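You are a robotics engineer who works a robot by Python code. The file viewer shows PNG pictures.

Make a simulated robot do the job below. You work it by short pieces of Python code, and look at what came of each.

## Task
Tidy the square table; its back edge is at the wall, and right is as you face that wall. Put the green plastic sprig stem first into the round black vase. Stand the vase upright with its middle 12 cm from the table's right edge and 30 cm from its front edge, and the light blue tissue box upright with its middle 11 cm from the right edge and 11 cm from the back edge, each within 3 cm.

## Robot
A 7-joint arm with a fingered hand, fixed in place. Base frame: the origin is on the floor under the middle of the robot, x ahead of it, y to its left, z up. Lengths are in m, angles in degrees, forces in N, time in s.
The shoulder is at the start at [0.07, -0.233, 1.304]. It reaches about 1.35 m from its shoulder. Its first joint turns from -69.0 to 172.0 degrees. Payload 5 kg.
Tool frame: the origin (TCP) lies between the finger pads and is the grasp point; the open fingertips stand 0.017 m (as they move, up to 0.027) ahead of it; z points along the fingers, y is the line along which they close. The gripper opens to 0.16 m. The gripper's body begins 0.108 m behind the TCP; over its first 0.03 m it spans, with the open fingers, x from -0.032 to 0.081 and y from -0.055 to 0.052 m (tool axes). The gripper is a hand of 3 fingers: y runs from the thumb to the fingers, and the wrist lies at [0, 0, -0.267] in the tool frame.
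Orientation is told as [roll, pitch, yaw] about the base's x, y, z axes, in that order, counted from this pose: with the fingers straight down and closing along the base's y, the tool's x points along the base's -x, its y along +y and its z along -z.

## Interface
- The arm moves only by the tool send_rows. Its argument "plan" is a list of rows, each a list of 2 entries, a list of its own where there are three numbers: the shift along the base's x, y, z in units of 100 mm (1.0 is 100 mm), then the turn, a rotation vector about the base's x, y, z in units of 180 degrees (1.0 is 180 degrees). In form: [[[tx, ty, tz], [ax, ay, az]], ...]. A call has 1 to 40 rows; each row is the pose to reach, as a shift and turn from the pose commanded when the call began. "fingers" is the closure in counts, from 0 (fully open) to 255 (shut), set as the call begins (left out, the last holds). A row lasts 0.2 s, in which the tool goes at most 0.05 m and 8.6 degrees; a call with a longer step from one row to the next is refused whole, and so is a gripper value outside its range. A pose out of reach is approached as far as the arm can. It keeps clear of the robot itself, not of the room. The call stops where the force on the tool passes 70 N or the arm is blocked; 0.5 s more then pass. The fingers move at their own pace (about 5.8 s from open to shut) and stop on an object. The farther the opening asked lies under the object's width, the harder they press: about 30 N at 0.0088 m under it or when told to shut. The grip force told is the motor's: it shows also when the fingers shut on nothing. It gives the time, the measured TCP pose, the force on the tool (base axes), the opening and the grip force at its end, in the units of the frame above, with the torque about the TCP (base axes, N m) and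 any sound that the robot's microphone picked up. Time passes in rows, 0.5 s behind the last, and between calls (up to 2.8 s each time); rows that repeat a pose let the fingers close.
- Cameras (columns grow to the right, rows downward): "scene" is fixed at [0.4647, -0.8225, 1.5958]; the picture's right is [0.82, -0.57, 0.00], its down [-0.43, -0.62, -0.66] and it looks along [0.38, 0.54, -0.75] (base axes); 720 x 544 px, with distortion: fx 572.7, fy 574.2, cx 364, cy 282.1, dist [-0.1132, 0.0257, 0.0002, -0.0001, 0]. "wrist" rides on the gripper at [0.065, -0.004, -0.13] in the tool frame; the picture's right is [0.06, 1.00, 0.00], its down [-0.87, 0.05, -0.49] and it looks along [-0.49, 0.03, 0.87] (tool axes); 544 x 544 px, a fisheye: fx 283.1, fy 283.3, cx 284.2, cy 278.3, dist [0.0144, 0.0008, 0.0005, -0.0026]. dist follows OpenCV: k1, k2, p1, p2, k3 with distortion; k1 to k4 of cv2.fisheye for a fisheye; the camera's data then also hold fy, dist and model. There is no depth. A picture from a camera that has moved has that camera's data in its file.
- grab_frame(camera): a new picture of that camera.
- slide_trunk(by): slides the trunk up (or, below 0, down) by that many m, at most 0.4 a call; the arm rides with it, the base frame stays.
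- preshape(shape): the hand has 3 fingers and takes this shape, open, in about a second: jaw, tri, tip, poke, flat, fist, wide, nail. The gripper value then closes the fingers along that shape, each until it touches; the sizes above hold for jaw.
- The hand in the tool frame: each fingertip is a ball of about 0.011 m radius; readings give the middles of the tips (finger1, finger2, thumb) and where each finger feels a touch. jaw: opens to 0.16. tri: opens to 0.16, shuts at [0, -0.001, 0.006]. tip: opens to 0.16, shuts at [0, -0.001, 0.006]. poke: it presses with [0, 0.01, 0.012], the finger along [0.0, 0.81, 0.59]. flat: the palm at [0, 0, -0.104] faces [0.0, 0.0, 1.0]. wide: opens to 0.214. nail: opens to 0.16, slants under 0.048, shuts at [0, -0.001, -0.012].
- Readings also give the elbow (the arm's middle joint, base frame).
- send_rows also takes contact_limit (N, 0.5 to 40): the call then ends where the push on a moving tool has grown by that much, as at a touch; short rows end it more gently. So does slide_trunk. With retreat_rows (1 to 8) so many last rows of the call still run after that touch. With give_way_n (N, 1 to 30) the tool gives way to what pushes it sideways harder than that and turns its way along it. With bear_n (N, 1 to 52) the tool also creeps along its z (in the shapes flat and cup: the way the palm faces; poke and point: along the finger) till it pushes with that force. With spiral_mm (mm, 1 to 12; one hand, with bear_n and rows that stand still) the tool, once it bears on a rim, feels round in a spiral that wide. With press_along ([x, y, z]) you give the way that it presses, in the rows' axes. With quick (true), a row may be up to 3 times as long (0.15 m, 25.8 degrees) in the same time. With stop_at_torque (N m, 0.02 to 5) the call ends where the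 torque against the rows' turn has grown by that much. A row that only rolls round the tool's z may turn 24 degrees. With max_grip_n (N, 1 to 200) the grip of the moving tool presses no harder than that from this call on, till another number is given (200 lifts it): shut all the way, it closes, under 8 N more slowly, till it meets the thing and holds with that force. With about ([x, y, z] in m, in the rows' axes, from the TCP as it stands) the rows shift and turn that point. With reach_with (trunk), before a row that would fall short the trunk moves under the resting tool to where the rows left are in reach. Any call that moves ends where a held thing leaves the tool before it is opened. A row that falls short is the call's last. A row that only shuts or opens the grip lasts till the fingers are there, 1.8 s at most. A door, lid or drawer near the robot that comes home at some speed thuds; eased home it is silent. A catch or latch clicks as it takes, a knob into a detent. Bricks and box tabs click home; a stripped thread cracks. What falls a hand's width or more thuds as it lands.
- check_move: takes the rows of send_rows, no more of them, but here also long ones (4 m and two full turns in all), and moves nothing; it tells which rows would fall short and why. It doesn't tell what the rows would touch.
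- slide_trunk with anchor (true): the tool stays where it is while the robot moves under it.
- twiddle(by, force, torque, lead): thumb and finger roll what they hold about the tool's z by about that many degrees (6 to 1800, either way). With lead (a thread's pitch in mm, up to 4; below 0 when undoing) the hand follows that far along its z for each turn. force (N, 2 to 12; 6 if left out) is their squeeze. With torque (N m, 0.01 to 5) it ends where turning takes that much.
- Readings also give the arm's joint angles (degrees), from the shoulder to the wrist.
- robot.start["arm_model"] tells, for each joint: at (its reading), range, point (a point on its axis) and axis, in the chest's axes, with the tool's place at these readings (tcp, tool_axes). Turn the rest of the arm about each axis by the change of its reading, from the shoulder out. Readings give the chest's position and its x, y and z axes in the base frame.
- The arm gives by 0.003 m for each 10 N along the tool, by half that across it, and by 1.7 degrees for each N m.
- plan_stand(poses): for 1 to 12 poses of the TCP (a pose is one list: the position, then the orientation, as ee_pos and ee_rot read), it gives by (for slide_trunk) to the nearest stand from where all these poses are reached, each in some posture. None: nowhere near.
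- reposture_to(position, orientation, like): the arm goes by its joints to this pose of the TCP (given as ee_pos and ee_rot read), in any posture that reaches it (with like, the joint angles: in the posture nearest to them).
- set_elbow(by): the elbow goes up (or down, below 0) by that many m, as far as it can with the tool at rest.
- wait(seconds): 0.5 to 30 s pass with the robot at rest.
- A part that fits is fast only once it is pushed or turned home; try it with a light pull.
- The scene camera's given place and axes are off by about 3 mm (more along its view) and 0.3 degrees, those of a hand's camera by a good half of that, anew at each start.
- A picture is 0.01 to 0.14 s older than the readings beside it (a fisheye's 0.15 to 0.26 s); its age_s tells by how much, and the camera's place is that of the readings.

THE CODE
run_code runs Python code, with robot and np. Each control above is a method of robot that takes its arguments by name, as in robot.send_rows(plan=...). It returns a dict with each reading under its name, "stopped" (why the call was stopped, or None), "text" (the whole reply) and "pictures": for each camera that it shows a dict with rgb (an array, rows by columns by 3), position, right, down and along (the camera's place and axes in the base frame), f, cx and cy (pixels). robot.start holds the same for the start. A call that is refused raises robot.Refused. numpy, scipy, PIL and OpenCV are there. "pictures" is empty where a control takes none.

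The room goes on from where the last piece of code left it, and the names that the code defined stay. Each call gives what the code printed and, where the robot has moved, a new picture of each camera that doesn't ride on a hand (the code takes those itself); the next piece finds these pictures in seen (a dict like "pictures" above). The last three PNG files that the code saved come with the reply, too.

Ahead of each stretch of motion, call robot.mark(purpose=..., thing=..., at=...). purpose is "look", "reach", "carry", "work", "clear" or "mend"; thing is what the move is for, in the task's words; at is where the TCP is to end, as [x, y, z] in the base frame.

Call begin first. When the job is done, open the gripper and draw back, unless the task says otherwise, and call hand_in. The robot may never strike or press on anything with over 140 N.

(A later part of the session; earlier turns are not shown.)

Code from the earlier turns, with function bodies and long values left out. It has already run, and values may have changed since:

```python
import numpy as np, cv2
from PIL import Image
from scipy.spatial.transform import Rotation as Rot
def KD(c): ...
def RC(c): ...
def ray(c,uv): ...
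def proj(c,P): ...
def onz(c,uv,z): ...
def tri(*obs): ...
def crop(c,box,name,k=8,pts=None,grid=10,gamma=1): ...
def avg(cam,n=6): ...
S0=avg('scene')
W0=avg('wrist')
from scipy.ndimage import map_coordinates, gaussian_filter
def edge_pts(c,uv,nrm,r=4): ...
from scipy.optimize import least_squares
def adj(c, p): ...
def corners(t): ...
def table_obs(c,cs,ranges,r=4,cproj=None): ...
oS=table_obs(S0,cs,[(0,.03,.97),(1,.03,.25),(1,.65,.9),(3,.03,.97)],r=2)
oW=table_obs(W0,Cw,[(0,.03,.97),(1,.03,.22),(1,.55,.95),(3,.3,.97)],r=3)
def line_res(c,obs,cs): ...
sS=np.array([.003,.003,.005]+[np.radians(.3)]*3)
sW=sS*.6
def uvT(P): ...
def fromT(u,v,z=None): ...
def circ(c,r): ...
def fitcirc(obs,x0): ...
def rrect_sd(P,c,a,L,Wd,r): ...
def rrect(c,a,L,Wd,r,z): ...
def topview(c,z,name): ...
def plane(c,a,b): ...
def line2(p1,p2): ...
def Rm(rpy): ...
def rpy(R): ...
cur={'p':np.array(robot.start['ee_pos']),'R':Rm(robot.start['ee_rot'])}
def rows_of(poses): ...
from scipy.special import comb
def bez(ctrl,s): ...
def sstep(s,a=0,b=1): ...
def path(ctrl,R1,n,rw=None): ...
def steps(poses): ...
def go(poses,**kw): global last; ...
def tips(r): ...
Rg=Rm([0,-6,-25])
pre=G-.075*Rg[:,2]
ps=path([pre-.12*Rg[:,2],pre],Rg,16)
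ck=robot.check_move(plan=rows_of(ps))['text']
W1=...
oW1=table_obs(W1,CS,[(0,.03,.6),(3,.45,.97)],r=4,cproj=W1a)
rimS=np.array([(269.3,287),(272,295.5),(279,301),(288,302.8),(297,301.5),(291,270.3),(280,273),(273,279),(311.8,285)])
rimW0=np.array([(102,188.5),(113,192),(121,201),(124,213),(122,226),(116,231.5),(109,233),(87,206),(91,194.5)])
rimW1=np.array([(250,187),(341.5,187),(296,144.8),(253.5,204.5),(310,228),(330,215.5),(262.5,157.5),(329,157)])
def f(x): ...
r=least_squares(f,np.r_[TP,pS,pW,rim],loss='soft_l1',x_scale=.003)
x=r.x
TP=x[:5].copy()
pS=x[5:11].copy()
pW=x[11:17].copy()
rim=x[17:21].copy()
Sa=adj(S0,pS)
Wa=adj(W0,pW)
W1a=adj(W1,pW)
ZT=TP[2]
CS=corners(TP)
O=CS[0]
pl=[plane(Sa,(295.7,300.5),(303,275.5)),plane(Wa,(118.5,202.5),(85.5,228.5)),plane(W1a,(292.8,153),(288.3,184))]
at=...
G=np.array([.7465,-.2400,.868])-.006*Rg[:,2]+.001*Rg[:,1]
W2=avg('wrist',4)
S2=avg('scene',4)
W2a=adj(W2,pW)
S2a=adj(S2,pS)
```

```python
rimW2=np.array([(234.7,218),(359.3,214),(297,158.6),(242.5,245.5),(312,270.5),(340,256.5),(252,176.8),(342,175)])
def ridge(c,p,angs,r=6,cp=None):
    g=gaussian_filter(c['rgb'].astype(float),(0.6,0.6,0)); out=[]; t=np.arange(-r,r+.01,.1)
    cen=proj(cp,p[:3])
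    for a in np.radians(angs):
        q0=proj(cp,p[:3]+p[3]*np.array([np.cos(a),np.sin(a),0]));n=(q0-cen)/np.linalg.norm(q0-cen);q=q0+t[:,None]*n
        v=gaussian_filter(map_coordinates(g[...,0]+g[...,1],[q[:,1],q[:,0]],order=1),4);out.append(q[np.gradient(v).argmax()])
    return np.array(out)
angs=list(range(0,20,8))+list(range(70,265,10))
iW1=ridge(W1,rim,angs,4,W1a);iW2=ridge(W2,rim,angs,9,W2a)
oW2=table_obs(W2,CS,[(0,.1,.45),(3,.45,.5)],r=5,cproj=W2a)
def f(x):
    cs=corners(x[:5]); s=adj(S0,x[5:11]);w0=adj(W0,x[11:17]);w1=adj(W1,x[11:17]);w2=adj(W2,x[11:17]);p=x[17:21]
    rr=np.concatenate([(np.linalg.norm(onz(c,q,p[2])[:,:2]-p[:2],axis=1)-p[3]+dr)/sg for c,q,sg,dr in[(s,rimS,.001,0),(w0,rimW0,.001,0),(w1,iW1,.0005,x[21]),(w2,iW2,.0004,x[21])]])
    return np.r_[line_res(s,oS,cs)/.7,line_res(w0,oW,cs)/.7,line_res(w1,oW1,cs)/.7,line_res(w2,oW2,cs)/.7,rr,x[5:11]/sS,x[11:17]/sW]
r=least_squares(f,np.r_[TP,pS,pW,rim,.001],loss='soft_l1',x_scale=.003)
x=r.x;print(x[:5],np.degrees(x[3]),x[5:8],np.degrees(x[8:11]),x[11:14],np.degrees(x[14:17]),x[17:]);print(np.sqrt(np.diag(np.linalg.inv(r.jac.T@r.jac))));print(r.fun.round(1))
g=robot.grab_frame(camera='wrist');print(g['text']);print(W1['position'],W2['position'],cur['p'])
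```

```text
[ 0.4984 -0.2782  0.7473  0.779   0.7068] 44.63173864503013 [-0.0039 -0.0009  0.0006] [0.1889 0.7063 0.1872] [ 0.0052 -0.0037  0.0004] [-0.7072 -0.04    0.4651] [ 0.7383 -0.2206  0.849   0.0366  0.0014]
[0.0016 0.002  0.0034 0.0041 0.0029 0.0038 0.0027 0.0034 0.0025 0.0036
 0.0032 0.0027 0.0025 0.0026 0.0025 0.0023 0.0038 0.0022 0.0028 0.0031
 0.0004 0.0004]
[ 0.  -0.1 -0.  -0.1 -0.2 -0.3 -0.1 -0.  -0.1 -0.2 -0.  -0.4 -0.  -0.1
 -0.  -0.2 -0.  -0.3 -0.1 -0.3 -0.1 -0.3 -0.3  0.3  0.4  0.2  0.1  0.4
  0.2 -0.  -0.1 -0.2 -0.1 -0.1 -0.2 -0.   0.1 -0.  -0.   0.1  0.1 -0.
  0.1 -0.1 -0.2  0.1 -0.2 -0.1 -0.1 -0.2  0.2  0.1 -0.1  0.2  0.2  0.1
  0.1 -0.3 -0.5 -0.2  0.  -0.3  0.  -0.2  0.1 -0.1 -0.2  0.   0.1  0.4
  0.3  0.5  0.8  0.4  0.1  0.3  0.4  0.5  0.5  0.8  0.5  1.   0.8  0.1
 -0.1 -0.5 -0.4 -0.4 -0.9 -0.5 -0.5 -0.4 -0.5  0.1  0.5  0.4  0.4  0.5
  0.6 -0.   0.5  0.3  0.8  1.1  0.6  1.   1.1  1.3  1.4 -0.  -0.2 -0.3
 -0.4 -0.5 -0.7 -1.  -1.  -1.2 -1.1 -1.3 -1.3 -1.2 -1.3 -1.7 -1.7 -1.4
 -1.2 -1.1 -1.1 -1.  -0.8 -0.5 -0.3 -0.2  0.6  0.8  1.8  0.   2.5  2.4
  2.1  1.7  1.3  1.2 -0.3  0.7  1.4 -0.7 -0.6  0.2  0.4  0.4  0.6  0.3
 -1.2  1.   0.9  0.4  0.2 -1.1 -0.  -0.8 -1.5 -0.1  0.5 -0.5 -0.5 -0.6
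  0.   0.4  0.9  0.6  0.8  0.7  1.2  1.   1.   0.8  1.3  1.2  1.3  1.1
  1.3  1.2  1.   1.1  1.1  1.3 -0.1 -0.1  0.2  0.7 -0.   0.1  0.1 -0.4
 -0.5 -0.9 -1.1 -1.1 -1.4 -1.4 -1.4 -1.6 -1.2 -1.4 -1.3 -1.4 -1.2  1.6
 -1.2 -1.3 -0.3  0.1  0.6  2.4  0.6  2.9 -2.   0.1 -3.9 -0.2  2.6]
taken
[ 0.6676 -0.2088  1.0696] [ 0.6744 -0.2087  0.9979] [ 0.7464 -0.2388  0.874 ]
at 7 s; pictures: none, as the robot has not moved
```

```python
sN=np.array([.001]*3+[np.radians(.15)]*3)
def cams(x): return adj(S0,x[5:11]),[adj(c,x[11:17]+x[22+6*i:28+6*i]) for i,c in enumerate([W0,W1,W2])]
def f(x):
    cs=corners(x[:5]); s,(w0,w1,w2)=cams(x);p=x[17:21]
    rr=np.concatenate([(np.linalg.norm(onz(c,q,p[2])[:,:2]-p[:2],axis=1)-p[3]+dr)/sg for c,q,sg,dr in[(s,rimS,.001,0),(w0,rimW0,.001,0),(w1,iW1,.0005,x[21]),(w2,iW2,.0004,x[21])]])
    return np.r_[line_res(s,oS,cs)/.7,line_res(w0,oW,cs)/.7,line_res(w1,oW1,cs)/.7,line_res(w2,oW2,cs)/.7,rr,x[5:11]/sS,x[11:17]/sW,x[22:]/np.tile(sN,3)]
r=least_squares(f,np.r_[TP,pS,pW,rim,.001,np.zeros(18)],x_scale=.003)
x=r.x;print(x[:5],np.degrees(x[3]),x[5:8],np.degrees(x[8:11]),x[11:14],np.degrees(x[14:17]),x[17:22]);print(r.fun[-30:].round(1),np.abs(r.fun[:-30]).max())
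TP=x[:5].copy(); pS=x[5:11].copy(); pW=x[11:17].copy(); rim=x[17:21].copy()
Sa,(Wa,W1a,W2a)=cams(x); ZT=TP[2]
CS=corners(TP); O=CS[0]; eV=(CS[1]-O)/TP[4]; eU=(CS[3]-O)/TP[4]
print('view offsets',W1a['position']-adj(W1,pW)['position'],W2a['position']-adj(W2,pW)['position'],pre)
print('top',tri((Sa,(303,275.5)),(Wa,(85.5,228.5)),(W1a,(280,237)),(W2a,(274,292))))
print('left leaf',tri((W1a,(259,215)),(W2a,(245.5,259))),'right leaf',tri((W1a,(304,223)),(W2a,(308.5,272)),(Wa,(98.5,231))))
pl=[plane(Sa,(295.7,300.5),(303,275.5)),plane(W2a,(293.3,164),(283,230))]
d,at,s=line2(*pl);print(d,at(.756),at(.864),uvT(at(.864)))
print('vase',tri((Sa,(425.5,305)),(W1a,(261,335))),'mouth',tri((Sa,(428.3,284.7)),(W1a,(258,366))))
# visual hull of the crown
def green(c):
    a=c['rgb'].astype(float); return ((a[...,1]>a[...,0]*1.03)&(a[...,1]>a[...,2]*1.3))|(a.max(2)<60)&(a[...,1]>=a[...,0])
gx=np.stack(np.meshgrid(np.arange(-.03,.03,.001),np.arange(-.03,.03,.001),np.arange(-.025,.07,.001),indexing='ij'),-1).reshape(-1,3)
Pw=cur['p']+gx@Rg.T; ok=np.ones(len(gx),bool)
for c in(Sa,Wa,W1a,W2a):
    uv=proj(c,Pw).round().astype(int); ok&=green(c)[uv[:,1],uv[:,0]]
for z in np.arange(-.02,.06,.004):
    q=gx[ok&(abs(gx[:,2]-z)<.0011)]
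    if len(q): print(round(z,3),len(q),q.min(0)[:2],q.max(0)[:2],q.mean(0)[:2])
```

```text
[ 0.497  -0.2836  0.7509  0.7847  0.6985] 44.96271376411959 [ 0.0019 -0.0015  0.0027] [ 0.0359  0.3281 -0.0012] [ 0.0002 -0.0006 -0.0004] [-0.0273  0.0229  0.1043] [ 0.7362 -0.2254  0.8513  0.0365  0.0014]
[ 0.6 -0.5  0.5  0.1  1.1 -0.   0.1 -0.3 -0.1 -0.2  0.1  0.6  0.3 -0.3
 -0.4  0.3 -0.2  0.4  0.1  0.2  1.7 -0.4  0.3  0.3 -0.4 -0.1 -1.4 -0.
  0.  -0.2] 2.609396691931037
view offsets [ 0.0011 -0.0003 -0.0013] [-0.001 -0.     0.001] [ 0.7409 -0.2387  0.9466]
top (array([ 0.753, -0.245,  0.886]), [0.0006, 0.0022, 0.0019, 0.0008])
left leaf (array([ 0.7399, -0.2573,  0.8681]), [0.0001, 0.0001]) right leaf (array([ 0.7582, -0.2275,  0.8727]), [0.0014, 0.0006, 0.002])
[ 0.1917 -0.1751  0.9657] [ 0.7264 -0.2213  0.756 ] [ 0.7479 -0.2409  0.864 ] [0.1471 0.2077]
vase (array([ 0.9391, -0.3516,  0.7856]), [0.0007, 0.0007]) mouth (array([ 0.9386, -0.3521,  0.8425]), [0.0006, 0.0006])
-0.02 2 [-0.01  -0.003] [-0.009 -0.003] [-0.0095 -0.003 ]
-0.016 132 [-0.012 -0.007] [0.004 0.002] [-0.0075 -0.0031]
-0.012 504 [-0.015 -0.01 ] [0.012 0.003] [-0.0041 -0.0037]
-0.008 969 [-0.017 -0.013] [0.013 0.008] [-0.0024 -0.0038]
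-0.004 1392 [-0.018 -0.015] [0.013 0.01 ] [-0.0017 -0.0033]
0.0 1788 [-0.019 -0.017] [0.016 0.014] [-0.0014 -0.0027]
0.004 2159 [-0.019 -0.02 ] [0.016 0.016] [-0.0013 -0.0019]
0.008 2334 [-0.018 -0.021] [0.015 0.017] [-0.0021 -0.0017]
0.012 2278 [-0.018 -0.021] [0.014 0.018] [-0.0034 -0.0021]
0.016 2019 [-0.018 -0.02 ] [0.018 0.017] [-0.0046 -0.0019]
0.02 1728 [-0.018 -0.017] [0.019 0.017] [-0.0043 -0.0003]
0.024 1313 [-0.017 -0.014] [0.018 0.017] [-0.0037  0.0014]
0.028 942 [-0.017 -0.01 ] [0.017 0.015] [-0.0031  0.0023]
0.032 599 [-0.017 -0.007] [0.016 0.013] [-0.0014  0.0039]
0.036 324 [-0.014 -0.004] [0.015 0.011] [0.0012 0.0047]
0.04 114 [-0.012  0.001] [0.012 0.009] [0.0042 0.0059]
0.044 7 [0.001 0.006] [0.005 0.007] [0.003  0.0066]
at 7 s; pictures: none, as the robot has not moved
```

```python
G=cur['p']+Rg@np.array([-.0015,-.0005,.0015])
robot.mark(purpose='reach',thing='green plastic sprig',at=G.tolist())
go([(G,Rg)]*6,fingers=255,max_grip_n=8)
W3=avg('wrist',4);S3=avg('scene',2);W3a=adj(W3,pW)
crop(W3a,(180,120,400,340),'a.png',5,proj(W3a,np.r_[circ(rim,rim[3]),tips(last)]),gamma=.7,grid=20)
```

```text
clock: 8.8
ee_pos: [0.7467, -0.24, 0.873]
ee_rot: [0.2, -6.1, -24.8]
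contact_force: [-0.2, 0.2, 1.8]
mean force: [0.3, 0.07, 0.32]
wrist_torque: [0.02, -0.02, -0.01]
gripper_width: 0.03
grasp_force: 8.0
shape: tri
fingertips: [[0.0147, 0.0251, 0.0057], [-0.0152, 0.0251, 0.0061], [-0.0005, -0.0248, 0.0043]]
touch: [[0.0119, 0.0182, 0.0111], [-0.0094, 0.0193, 0.0057], [0.0037, -0.0156, 0.0064]]
joint angles: [106.8, 38.2, -123.6, 109.2, -64.2, -1.3, 93.1]
elbow: [0.5153, -0.5579, 1.4192]
joints allow a turn about the tool's z of: [80.0, -270.0]
trunk travel left (down, up): [-0.694, 0.246]
chest position: [0.0073, -0.0046, 1.3057]
chest axes: [[1.0, 0.0, -0.0047], [0.0, 1.0, 0.004], [0.0047, -0.004, 1.0]]
at 9 s; pictures: scene, a.png
```

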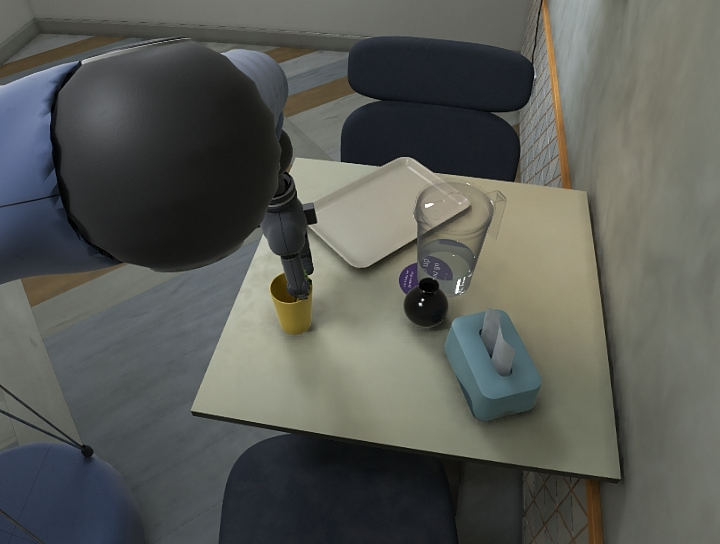

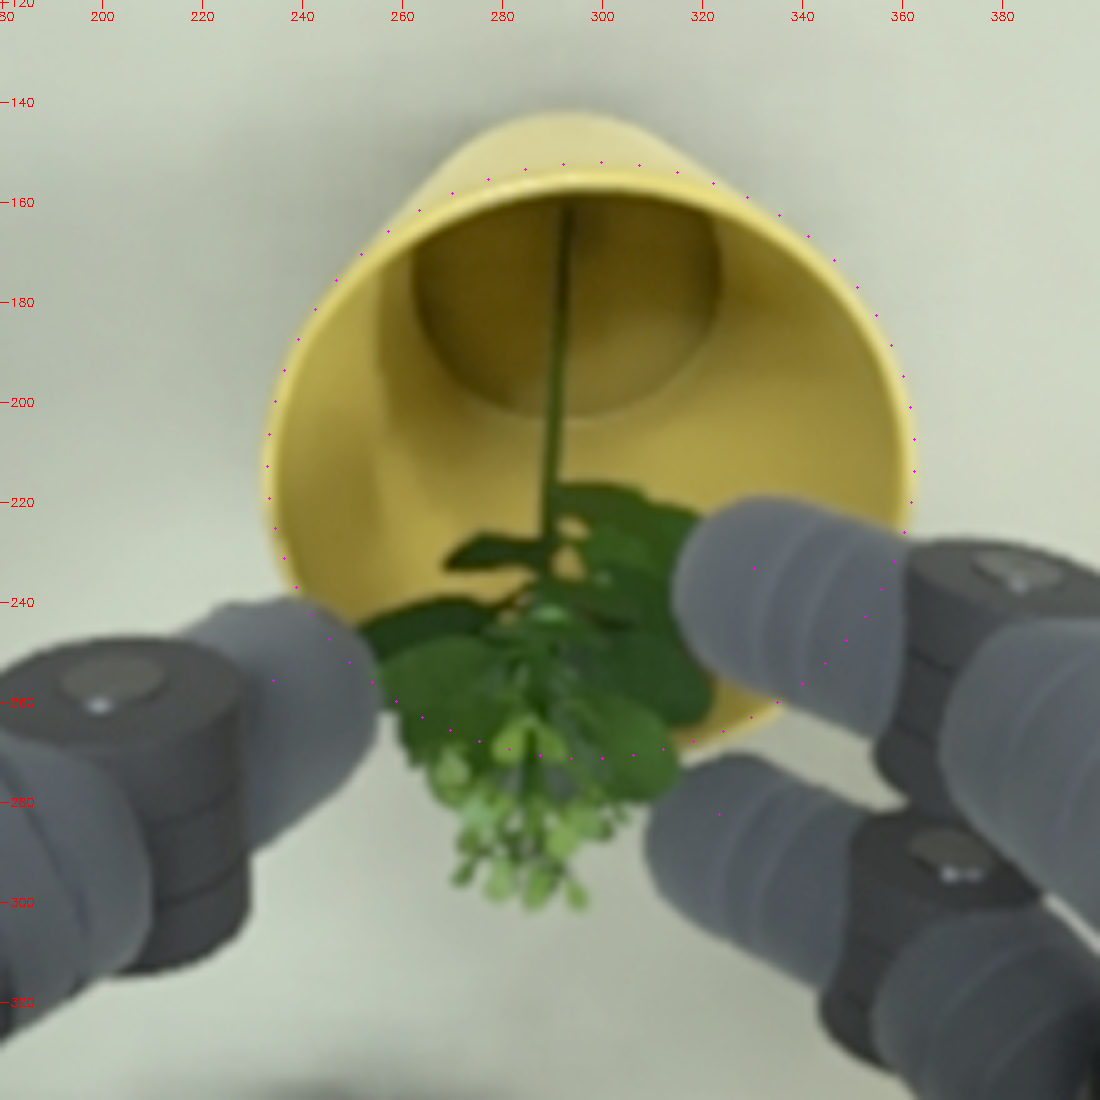

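```python
foot_t=Rg.T@(at(.756)-cur['p']); crown_t=np.array([-.0005,.0005,.006])
ax_t=(foot_t-crown_t)/np.linalg.norm(foot_t-crown_t);print(foot_t,ax_t)
def upright(R,ax_t):
    a=R@ax_t; v=np.cross(a,[0,0,-1]); return Rot.from_rotvec(v/np.linalg.norm(v)*np.arccos(-a[2])).as_matrix()@R
Ri=upright(Rm([0,-20,22]),ax_t);print(rpy(Ri))
mouth=np.array([.938,-.352,.8425])
Pv=mouth+[0,0,.028]-Ri@foot_t
n=20;t=np.arange(1,n+1)/n;p0=cur['p'].copy();rv=Rot.from_matrix(Ri@Rg.T).as_rotvec();zt=p0[2]+.145
ps=[]
for a in t:
    p=p0+(Pv-p0)*sstep(a,.3,.95); p[2]=p0[2]+(zt-p0[2])*sstep(a,0,.5)+(Pv[2]-zt)*sstep(a,.62,1)
    ps.append((p,Rot.from_rotvec(rv*sstep(a,.3,.92)).as_matrix()@Rg))
for p,R in ps[4:13]:
    ft=p+R@foot_t;print(ft,round(np.linalg.norm(ft[:2]-rim[:2]),3))
print(steps(ps));ck=robot.check_move(plan=rows_of(ps))['text'];print(ck)
if 'every row is in reach' in ck:
    robot.mark(purpose='carry',thing='green plastic sprig',at=Pv.tolist())
    go(ps)
    W4=avg('wrist',4);S4=avg('scene',6);W4a=adj(W4,pW);S4a=adj(S4,pS)
    pp=np.r_[circ(mouth,.0175)[::3],[cur['p']+cur['R']@foot_t]]
    Image.fromarray(W4['rgb']).resize((1088,1088),Image.LANCZOS).save('w.png')
    crop(W4a,(220,90,360,310),'a.png',5,proj(W4a,pp),gamma=.6,grid=20)
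    crop(S4a,(390,200,480,310),'b.png',10,proj(S4a,pp),gamma=.7)
```

```text
[0.0391 0.0079 0.1132] [0.3461 0.0649 0.9359]
[ -3.9695 -20.2489  23.3662]
[ 0.7264 -0.2213  0.8285] 0.011
[ 0.7264 -0.2213  0.85  ] 0.011
[ 0.7299 -0.2237  0.8696] 0.006
[ 0.7395 -0.2303  0.8855] 0.006
[ 0.7542 -0.2403  0.896 ] 0.023
[ 0.7731 -0.2529  0.8995] 0.046
[ 0.795  -0.2671  0.899 ] 0.072
[ 0.8189 -0.2821  0.8985] 0.1
[ 0.8435 -0.2973  0.8976] 0.129
(np.float64(0.025275663351563928), np.float64(5.969701225844792))
every row is in reach
fingertips at the last pose, as now bent (base frame): [[0.915, -0.334, 0.978], [0.941, -0.323, 0.988], [0.946, -0.375, 0.988]]
clock: 13.3
ee_pos: [0.9338, -0.3523, 0.9907]
ee_rot: [-3.8, -20.4, 23.2]
contact_force: [0.2, -0.2, -0.1]
wrist_torque: [-0.03, 0.0, -0.02]
gripper_width: 0.0219
grasp_force: 7.6
shape: tri
fingertips: [[0.0152, 0.0229, 0.0053], [-0.0159, 0.02, 0.0057], [0.0006, -0.0221, 0.005]]
touch: [[0.01, 0.0195, 0.0171], [-0.0079, 0.0165, 0.009], [0.0023, -0.0128, 0.0071]]
joint angles: [112.5, 44.9, -123.3, 92.4, -55.1, 2.9, 25.4]
elbow: [0.4663, -0.6108, 1.4491]
joints allow a turn about the tool's z of: [150.0, -200.0]
trunk travel left (down, up): [-0.694, 0.246]
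chest position: [0.0066, -0.0062, 1.3039]
chest axes: [[1.0, -0.0001, -0.0048], [0.0001, 1.0, 0.0047], [0.0048, -0.0047, 1.0]]
at 13 s; pictures: scene, w.png, a.png, b.png
```

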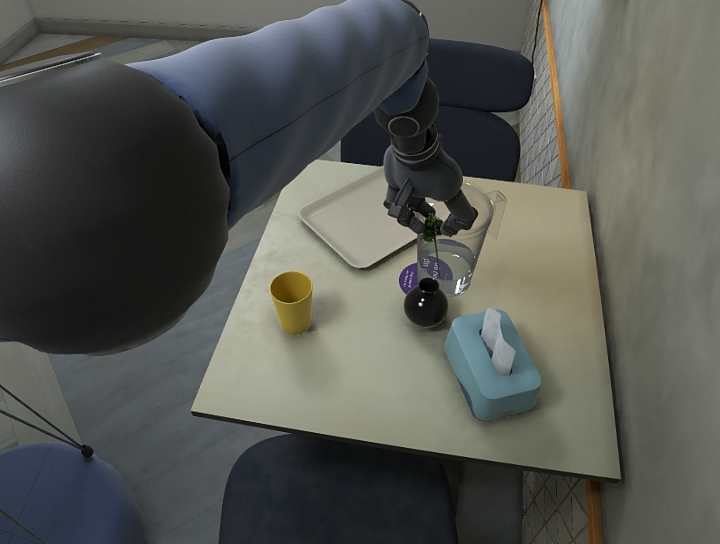

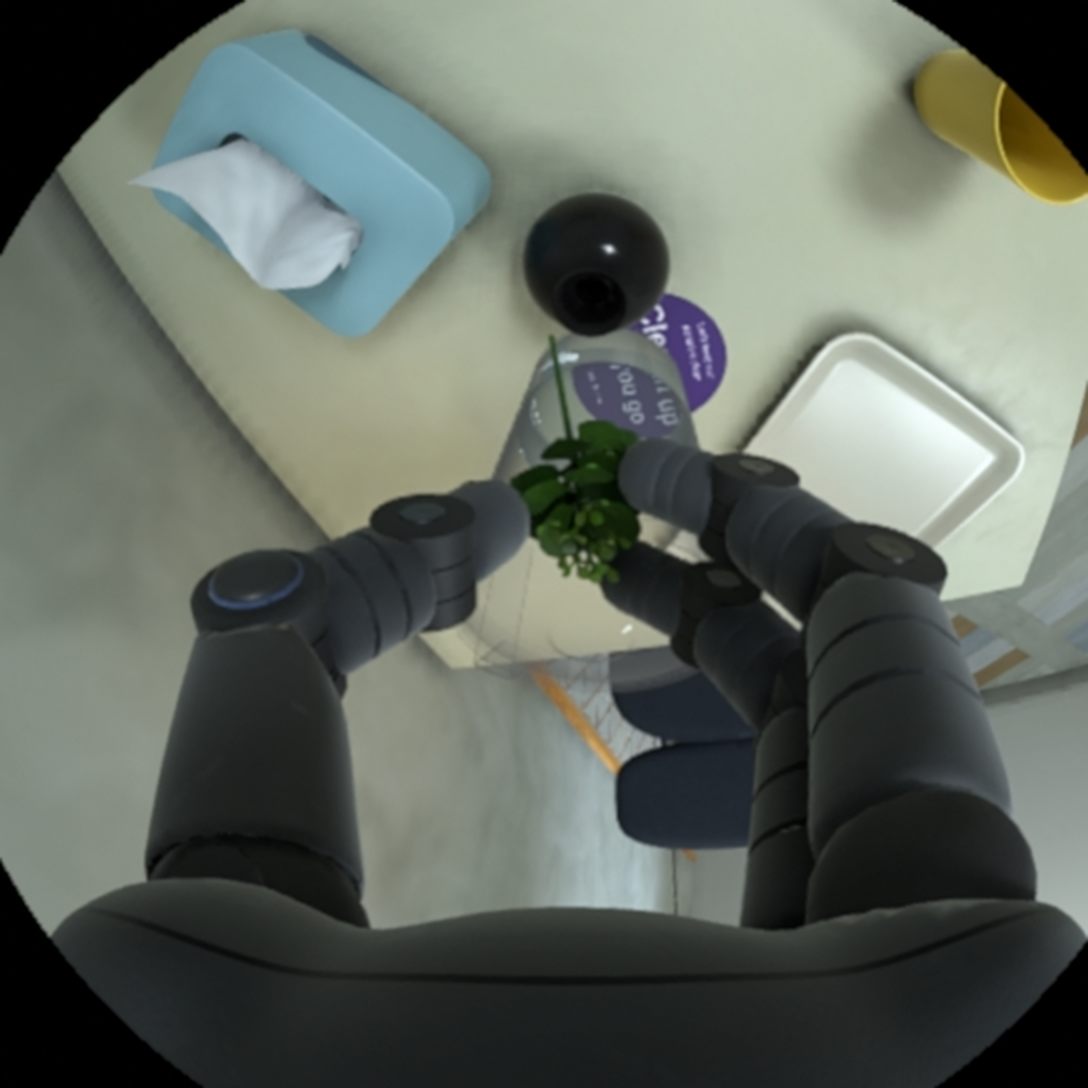

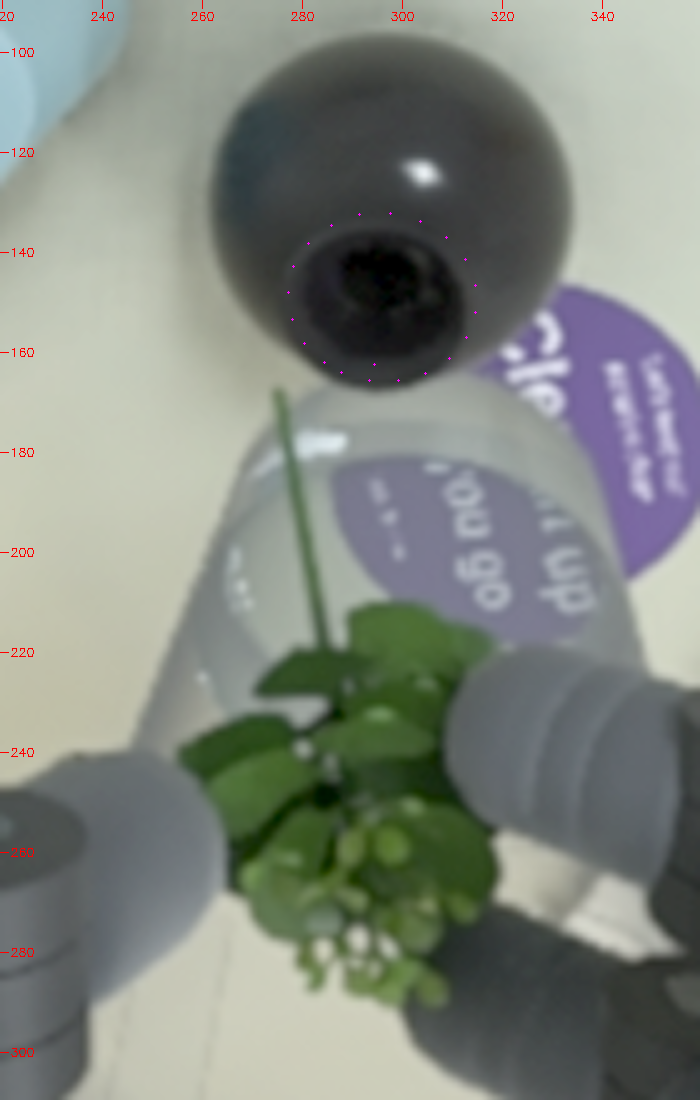

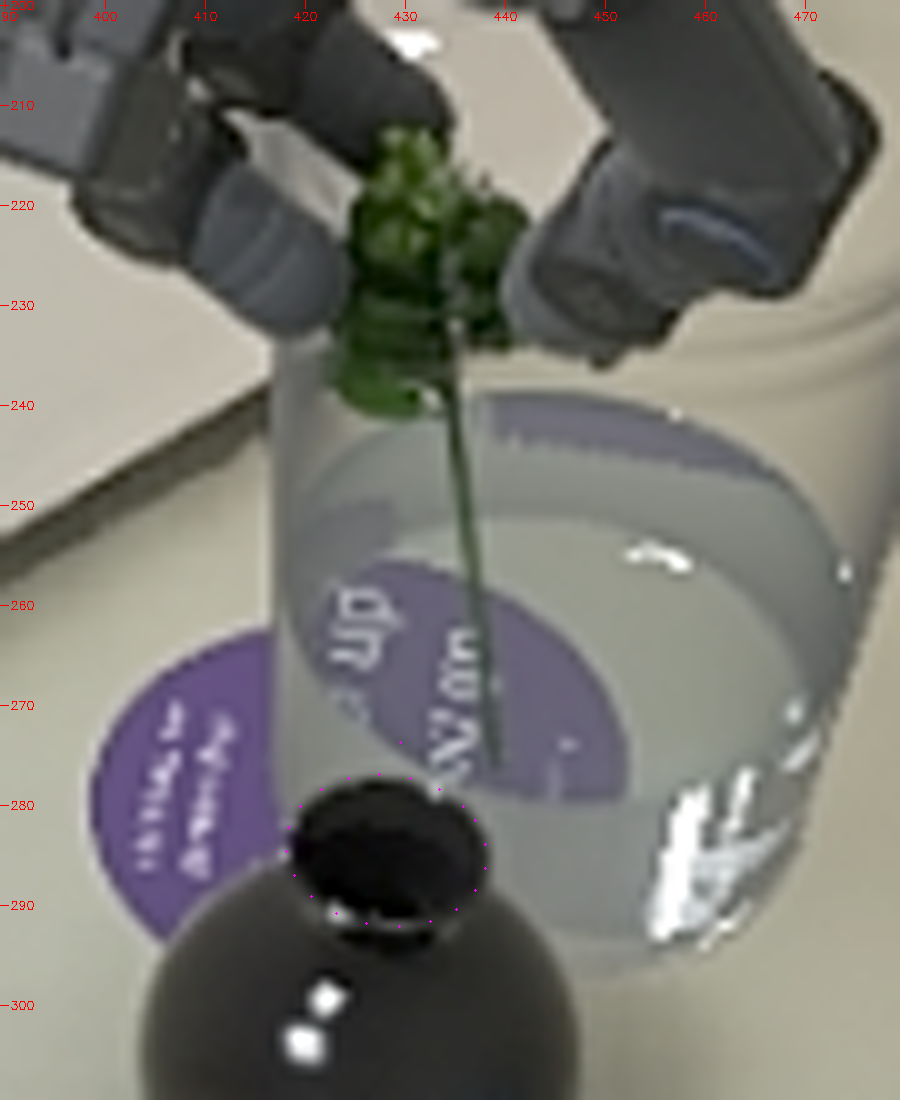

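```python
ft,e=tri((S4a,(439.2,276.5)),(W4a,(275.3,167.5)));print('foot',ft,e)
m4,e=tri((S4a,(428.3,284.7)),(W4a,(296,151)));print('mouth',m4,e)
print('body',tri((S4a,(425.5,305)),(W4a,(297.8,130.7))))
print('throat',[onz(W4a,(296.3,145),z) for z in(.825,.83,.835)],np.linalg.norm(onz(W4a,(287,145),.83)-onz(W4a,(306,145),.83)))
d4,at4,s=line2(plane(S4a,(439.2,276.5),(434.7,240)),plane(W4a,(275.3,167.5),(284,218)));print(d4,s,at4(.98),np.degrees(np.arccos(d4[2])))
tp,e=tri((S4a,(430.5,215)),(W4a,(294,284)));print('top',tp,e,(tp-ft)/np.linalg.norm(tp-ft),np.linalg.norm(tp-ft))
print(cur['p'],last['ee_pos'])
for z in(.93,.94,.95): print(z,fitcirc([(Sa,[(452,234),(430,228),(480,226),(493,208),(470,183),(440,180),(420,193)])],[1.03,-.3,z,.07]) if 0 else '',onz(W4a,(300,344),z),onz(W4a,(236,318),z))
crop(W4a,(200,150,380,370),'a.png',5,gamma=.8,grid=20)
```

```text
foot [ 0.9513 -0.3636  0.8663] [0.0009, 0.0009]
mouth [ 0.9404 -0.3505  0.8392] [0.0004, 0.0004]
body (array([ 0.9396, -0.3515,  0.7844]), [0.0006, 0.0006])
throat [array([ 0.9407, -0.3512,  0.825 ]), array([ 0.9387, -0.3519,  0.83  ]), array([ 0.9367, -0.3526,  0.835 ])] 0.018336200948994776
[-0.1286  0.1339  0.9826] 0.37318998818923305 [ 0.9334 -0.3509  0.98  ] 10.700507068956862
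top [ 0.9253 -0.35    1.0105] [0.0007, 0.0007] [-0.1763  0.0927  0.98  ] 0.14716292027886124
[ 0.9357 -0.3531  0.9905] [0.9338, -0.3523, 0.9907]
0.93  [ 1.1169 -0.2502  0.93  ] [ 1.1026 -0.3379  0.93  ]
0.94  [ 1.0995 -0.2589  0.94  ] [ 1.0861 -0.3411  0.94  ]
0.95  [ 1.0821 -0.2675  0.95  ] [ 1.0696 -0.3443  0.95  ]
at 13 s; pictures: a.png
```

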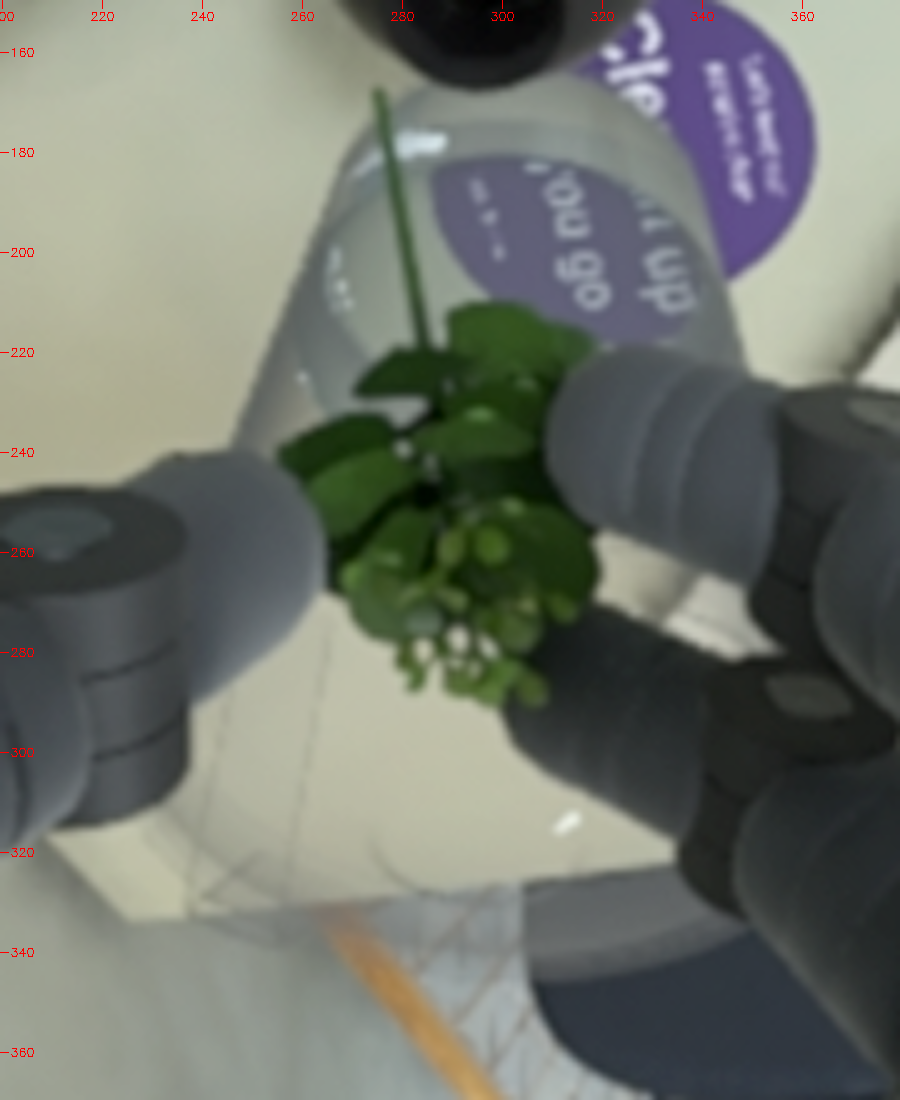

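```python
mouth=np.array([.9398,-.3511,.840])
foot_t=cur['R'].T@(ft-cur['p']); dd=np.array([-.145,.115,.98]); ax_t=-cur['R'].T@dd/np.linalg.norm(dd)
Ri2=upright(cur['R'],ax_t);print(rpy(Ri2),foot_t,ax_t)
PC=np.array([1.036,-.294])
def hand_pts(w):
    h=w/2+.011;o=[]
    for x,s in[(.015,1),(-.015,1),(0,-1)]:
        ch=np.array([[x,s*h,.006,.012],[x,s*(h*.7+.028),-.012,.016],[x,s*(h*.25+.057),-.042,.019],[x,s*.04,-.104,.02]])
        for a,b in zip(ch,ch[1:]): o+=list(np.linspace(a,b,5))
    for x in(-.035,.035):
        for y in np.linspace(-.055,.055,5):
            for z in np.linspace(-.104,-.3,9): o.append([x,y,z,.003])
    o+=[[.07,0,-.135,.02],[-.045,0,-.15,.02]]
    return np.array(o)
def clear_pitcher(p,R,w):
    H=hand_pts(w);P=p+H[:,:3]@R.T
    rad=.053+.018*np.clip((P[:,2]-.75)/.19,0,1);dr=np.linalg.norm(P[:,:2]-PC,axis=1)-rad;dz=np.maximum(P[:,2]-.945,0)
    return round(min((np.hypot(np.maximum(dr,0),dz)-H[:,3]).min(),(np.linalg.norm(P-[.96,-.278,.935],axis=1)-.012-H[:,3]).min()),3)
Pend=np.r_[mouth[:2],.759]-Ri2@foot_t;print(Pend,[clear_pitcher(Pend+[0,0,z],Ri2,w) for w in(.022,.06) for z in(0,.03,.06)])
n=8;rv=Rot.from_matrix(Ri2@cur['R'].T).as_rotvec();ps=[];tgt=mouth+[0,0,-.002]
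for a in np.arange(1,n+1)/n:
    R=Rot.from_rotvec(rv*sstep(a,0,.75)).as_matrix()@cur['R'];q=ft+(tgt-ft)*sstep(a,0,.6);q[2]=ft[2]+(tgt[2]-ft[2])*sstep(a,.15,1)
    ps.append((q-R@foot_t,R))
print(steps(ps));ck=robot.check_move(plan=rows_of(ps+[(Pend,Ri2)]))['text'];print(ck)
if 'every row is in reach' in ck:
    robot.mark(purpose='carry',thing='green plastic sprig',at=Pend.tolist())
    go(ps)
    W5=avg('wrist',4);S5=avg('scene',6);W5a=adj(W5,pW);S5a=adj(S5,pS)
    pp=np.r_[circ(mouth,.0175)[::3],[cur['p']+cur['R']@foot_t]]
    crop(W5a,(210,90,350,310),'a.png',5,proj(W5a,pp),gamma=.6,grid=20)
    crop(S5a,(390,200,480,310),'b.png',10,proj(S5a,pp),gamma=.6)
```

```text
[  5.7737 -14.9382  20.4116] [ 0.0335 -0.0075  0.1208] [ 0.2578 -0.0972  0.9613]
[ 0.9425 -0.3551  0.8845] [np.float64(0.011), np.float64(0.012), np.float64(0.01), np.float64(0.01), np.float64(0.007), np.float64(0.012)]
(np.float64(0.006944264275397271), np.float64(2.574493986626641))
every row is in reach
fingertips at the last pose, as now bent (base frame): [[0.921, -0.337, 0.877], [0.949, -0.33, 0.885], [0.951, -0.374, 0.877]]
clock: 15.2
ee_pos: [0.9423, -0.356, 0.9641]
ee_rot: [5.9, -14.7, 20.2]
contact_force: [0.0, -0.2, 0.1]
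wrist_torque: [-0.02, -0.01, 0.04]
gripper_width: 0.0217
grasp_force: 8.2
shape: tri
fingertips: [[0.0152, 0.0229, 0.0053], [-0.0159, 0.02, 0.0057], [0.0006, -0.0221, 0.005]]
touch: [[0.0089, 0.0201, 0.0177], [-0.0076, 0.0163, 0.0089], [0.0032, -0.0129, 0.007]]
joint angles: [108.7, 43.2, -121.9, 83.0, -56.3, 15.8, 21.9]
elbow: [0.4849, -0.5926, 1.4248]
joints allow a turn about the tool's z of: [160.0, -200.0]
trunk travel left (down, up): [-0.694, 0.246]
chest position: [0.0069, -0.0061, 1.3039]
chest axes: [[1.0, 0.0, -0.005], [0.0, 1.0, 0.0046], [0.005, -0.0046, 1.0]]
at 15 s; pictures: scene, a.png, b.png
```

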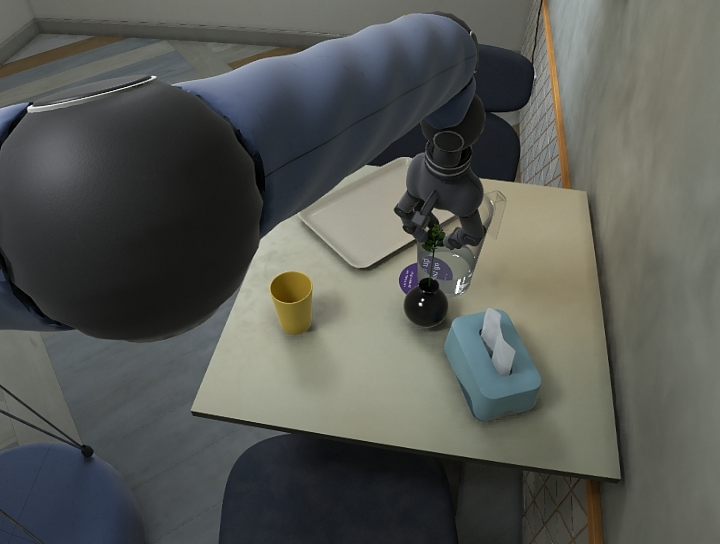

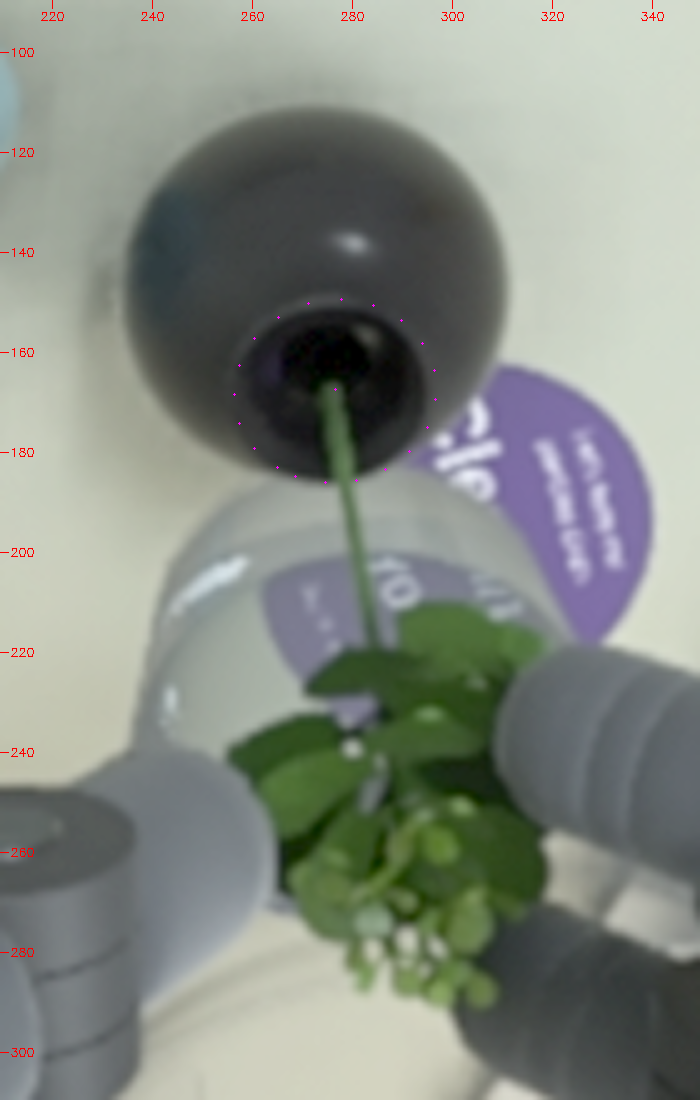

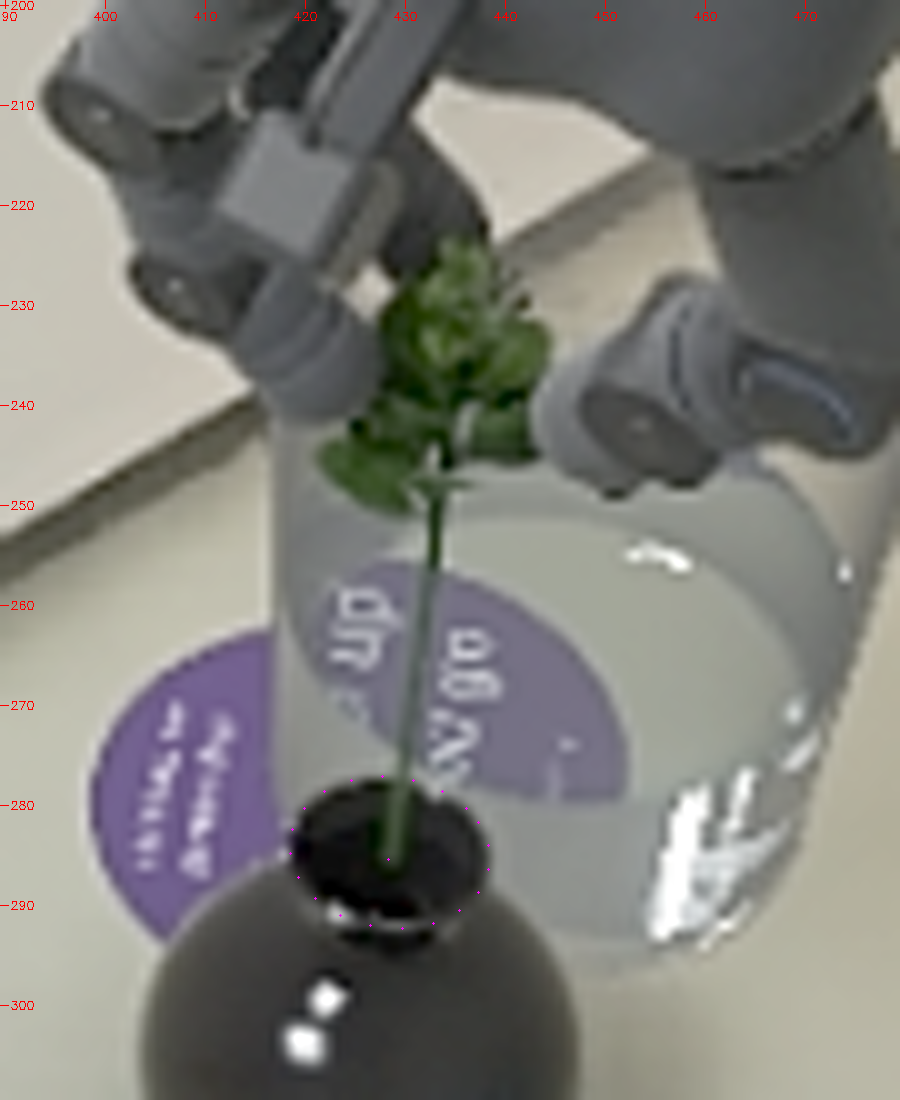

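```python
for z in np.arange(.915,.95,.005): print(round(z,3),proj(S5a,np.r_[mouth[:2],z]),proj(W5a,np.r_[mouth[:2],z]))
print('low leaf',tri((S5a,(426,247)),(W5a,(299,216))),tri((S5a,(436,247.8)),(W5a,(271,227))))
for yaw in(0,10,20,30):
  for lean in(0,4):
    R=Rot.from_rotvec(np.radians(lean)*np.array([.51,-.86,0])).as_matrix()@Rot.from_euler('z',yaw,degrees=True).as_matrix()@Ri2
    throat=np.r_[mouth[:2],.83];q=throat+.07*(R@ax_t);P=q-R@foot_t
    print(yaw,lean,rpy(R),[clear_pitcher(P+[0,0,z],R,w) for w in(.022,.06) for z in(0,.03,.06)])
pp=np.r_[circ(np.r_[PC,.94],.071),circ(np.r_[PC,.751],.053),[[.96,-.278,.935]]]
crop(W5a,(150,150,400,440),'a.png',4,proj(W5a,pp),gamma=.8,grid=20)
crop(W1a,(240,300,400,470),'b.png',5,proj(W1a,pp),gamma=.8,grid=20)
H=hand_pts(.022)
crop(S5a,(380,130,520,310),'c.png',6,proj(S5a,np.r_[pp,cur['p']+H[:45,:3]@cur['R'].T]),gamma=.6)
```

```text
0.915 [432.5008 254.8073] [284.0469 212.3505]
0.92 [432.784 252.691] [284.7224 216.424 ]
0.925 [433.0693 250.5581] [285.4286 220.6915]
0.93 [433.3566 248.4083] [286.1672 225.1655]
0.935 [433.646  246.2415] [286.9401 229.8588]
0.94 [433.9374 244.0575] [287.7494 234.7853]
0.945 [434.2309 241.8562] [288.5971 239.9596]
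low leaf (array([ 0.923 , -0.3521,  0.944 ]), [0.0009, 0.0009]) (array([ 0.9332, -0.3643,  0.9468]), [0.0009, 0.0009])
0 0 [  5.7737 -14.9382  20.4116] [np.float64(0.011), np.float64(0.012), np.float64(0.01), np.float64(0.01), np.float64(0.007), np.float64(0.013)]
0 4 [  6.5258 -18.8723  20.1928] [np.float64(0.018), np.float64(0.017), np.float64(0.014), np.float64(0.017), np.float64(0.012), np.float64(0.017)]
10 0 [  5.7737 -14.9382  30.4116] [np.float64(0.019), np.float64(0.016), np.float64(0.014), np.float64(0.02), np.float64(0.015), np.float64(0.019)]
10 4 [  5.7927 -18.9375  30.4061] [np.float64(0.023), np.float64(0.02), np.float64(0.018), np.float64(0.026), np.float64(0.021), np.float64(0.023)]
20 0 [  5.7737 -14.9382  40.4116] [np.float64(0.023), np.float64(0.02), np.float64(0.018), np.float64(0.029), np.float64(0.024), np.float64(0.025)]
20 4 [  5.059  -18.8787  40.6196] [np.float64(0.026), np.float64(0.024), np.float64(0.021), np.float64(0.035), np.float64(0.028), np.float64(0.029)]
30 0 [  5.7737 -14.9382  50.4116] [np.float64(0.024), np.float64(0.021), np.float64(0.019), np.float64(0.025), np.float64(0.022), np.float64(0.019)]
30 4 [  4.3485 -18.6978  50.8242] [np.float64(0.028), np.float64(0.025), np.float64(0.023), np.float64(0.028), np.float64(0.025), np.float64(0.022)]
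at 15 s; pictures: a.png, b.png, c.png
```

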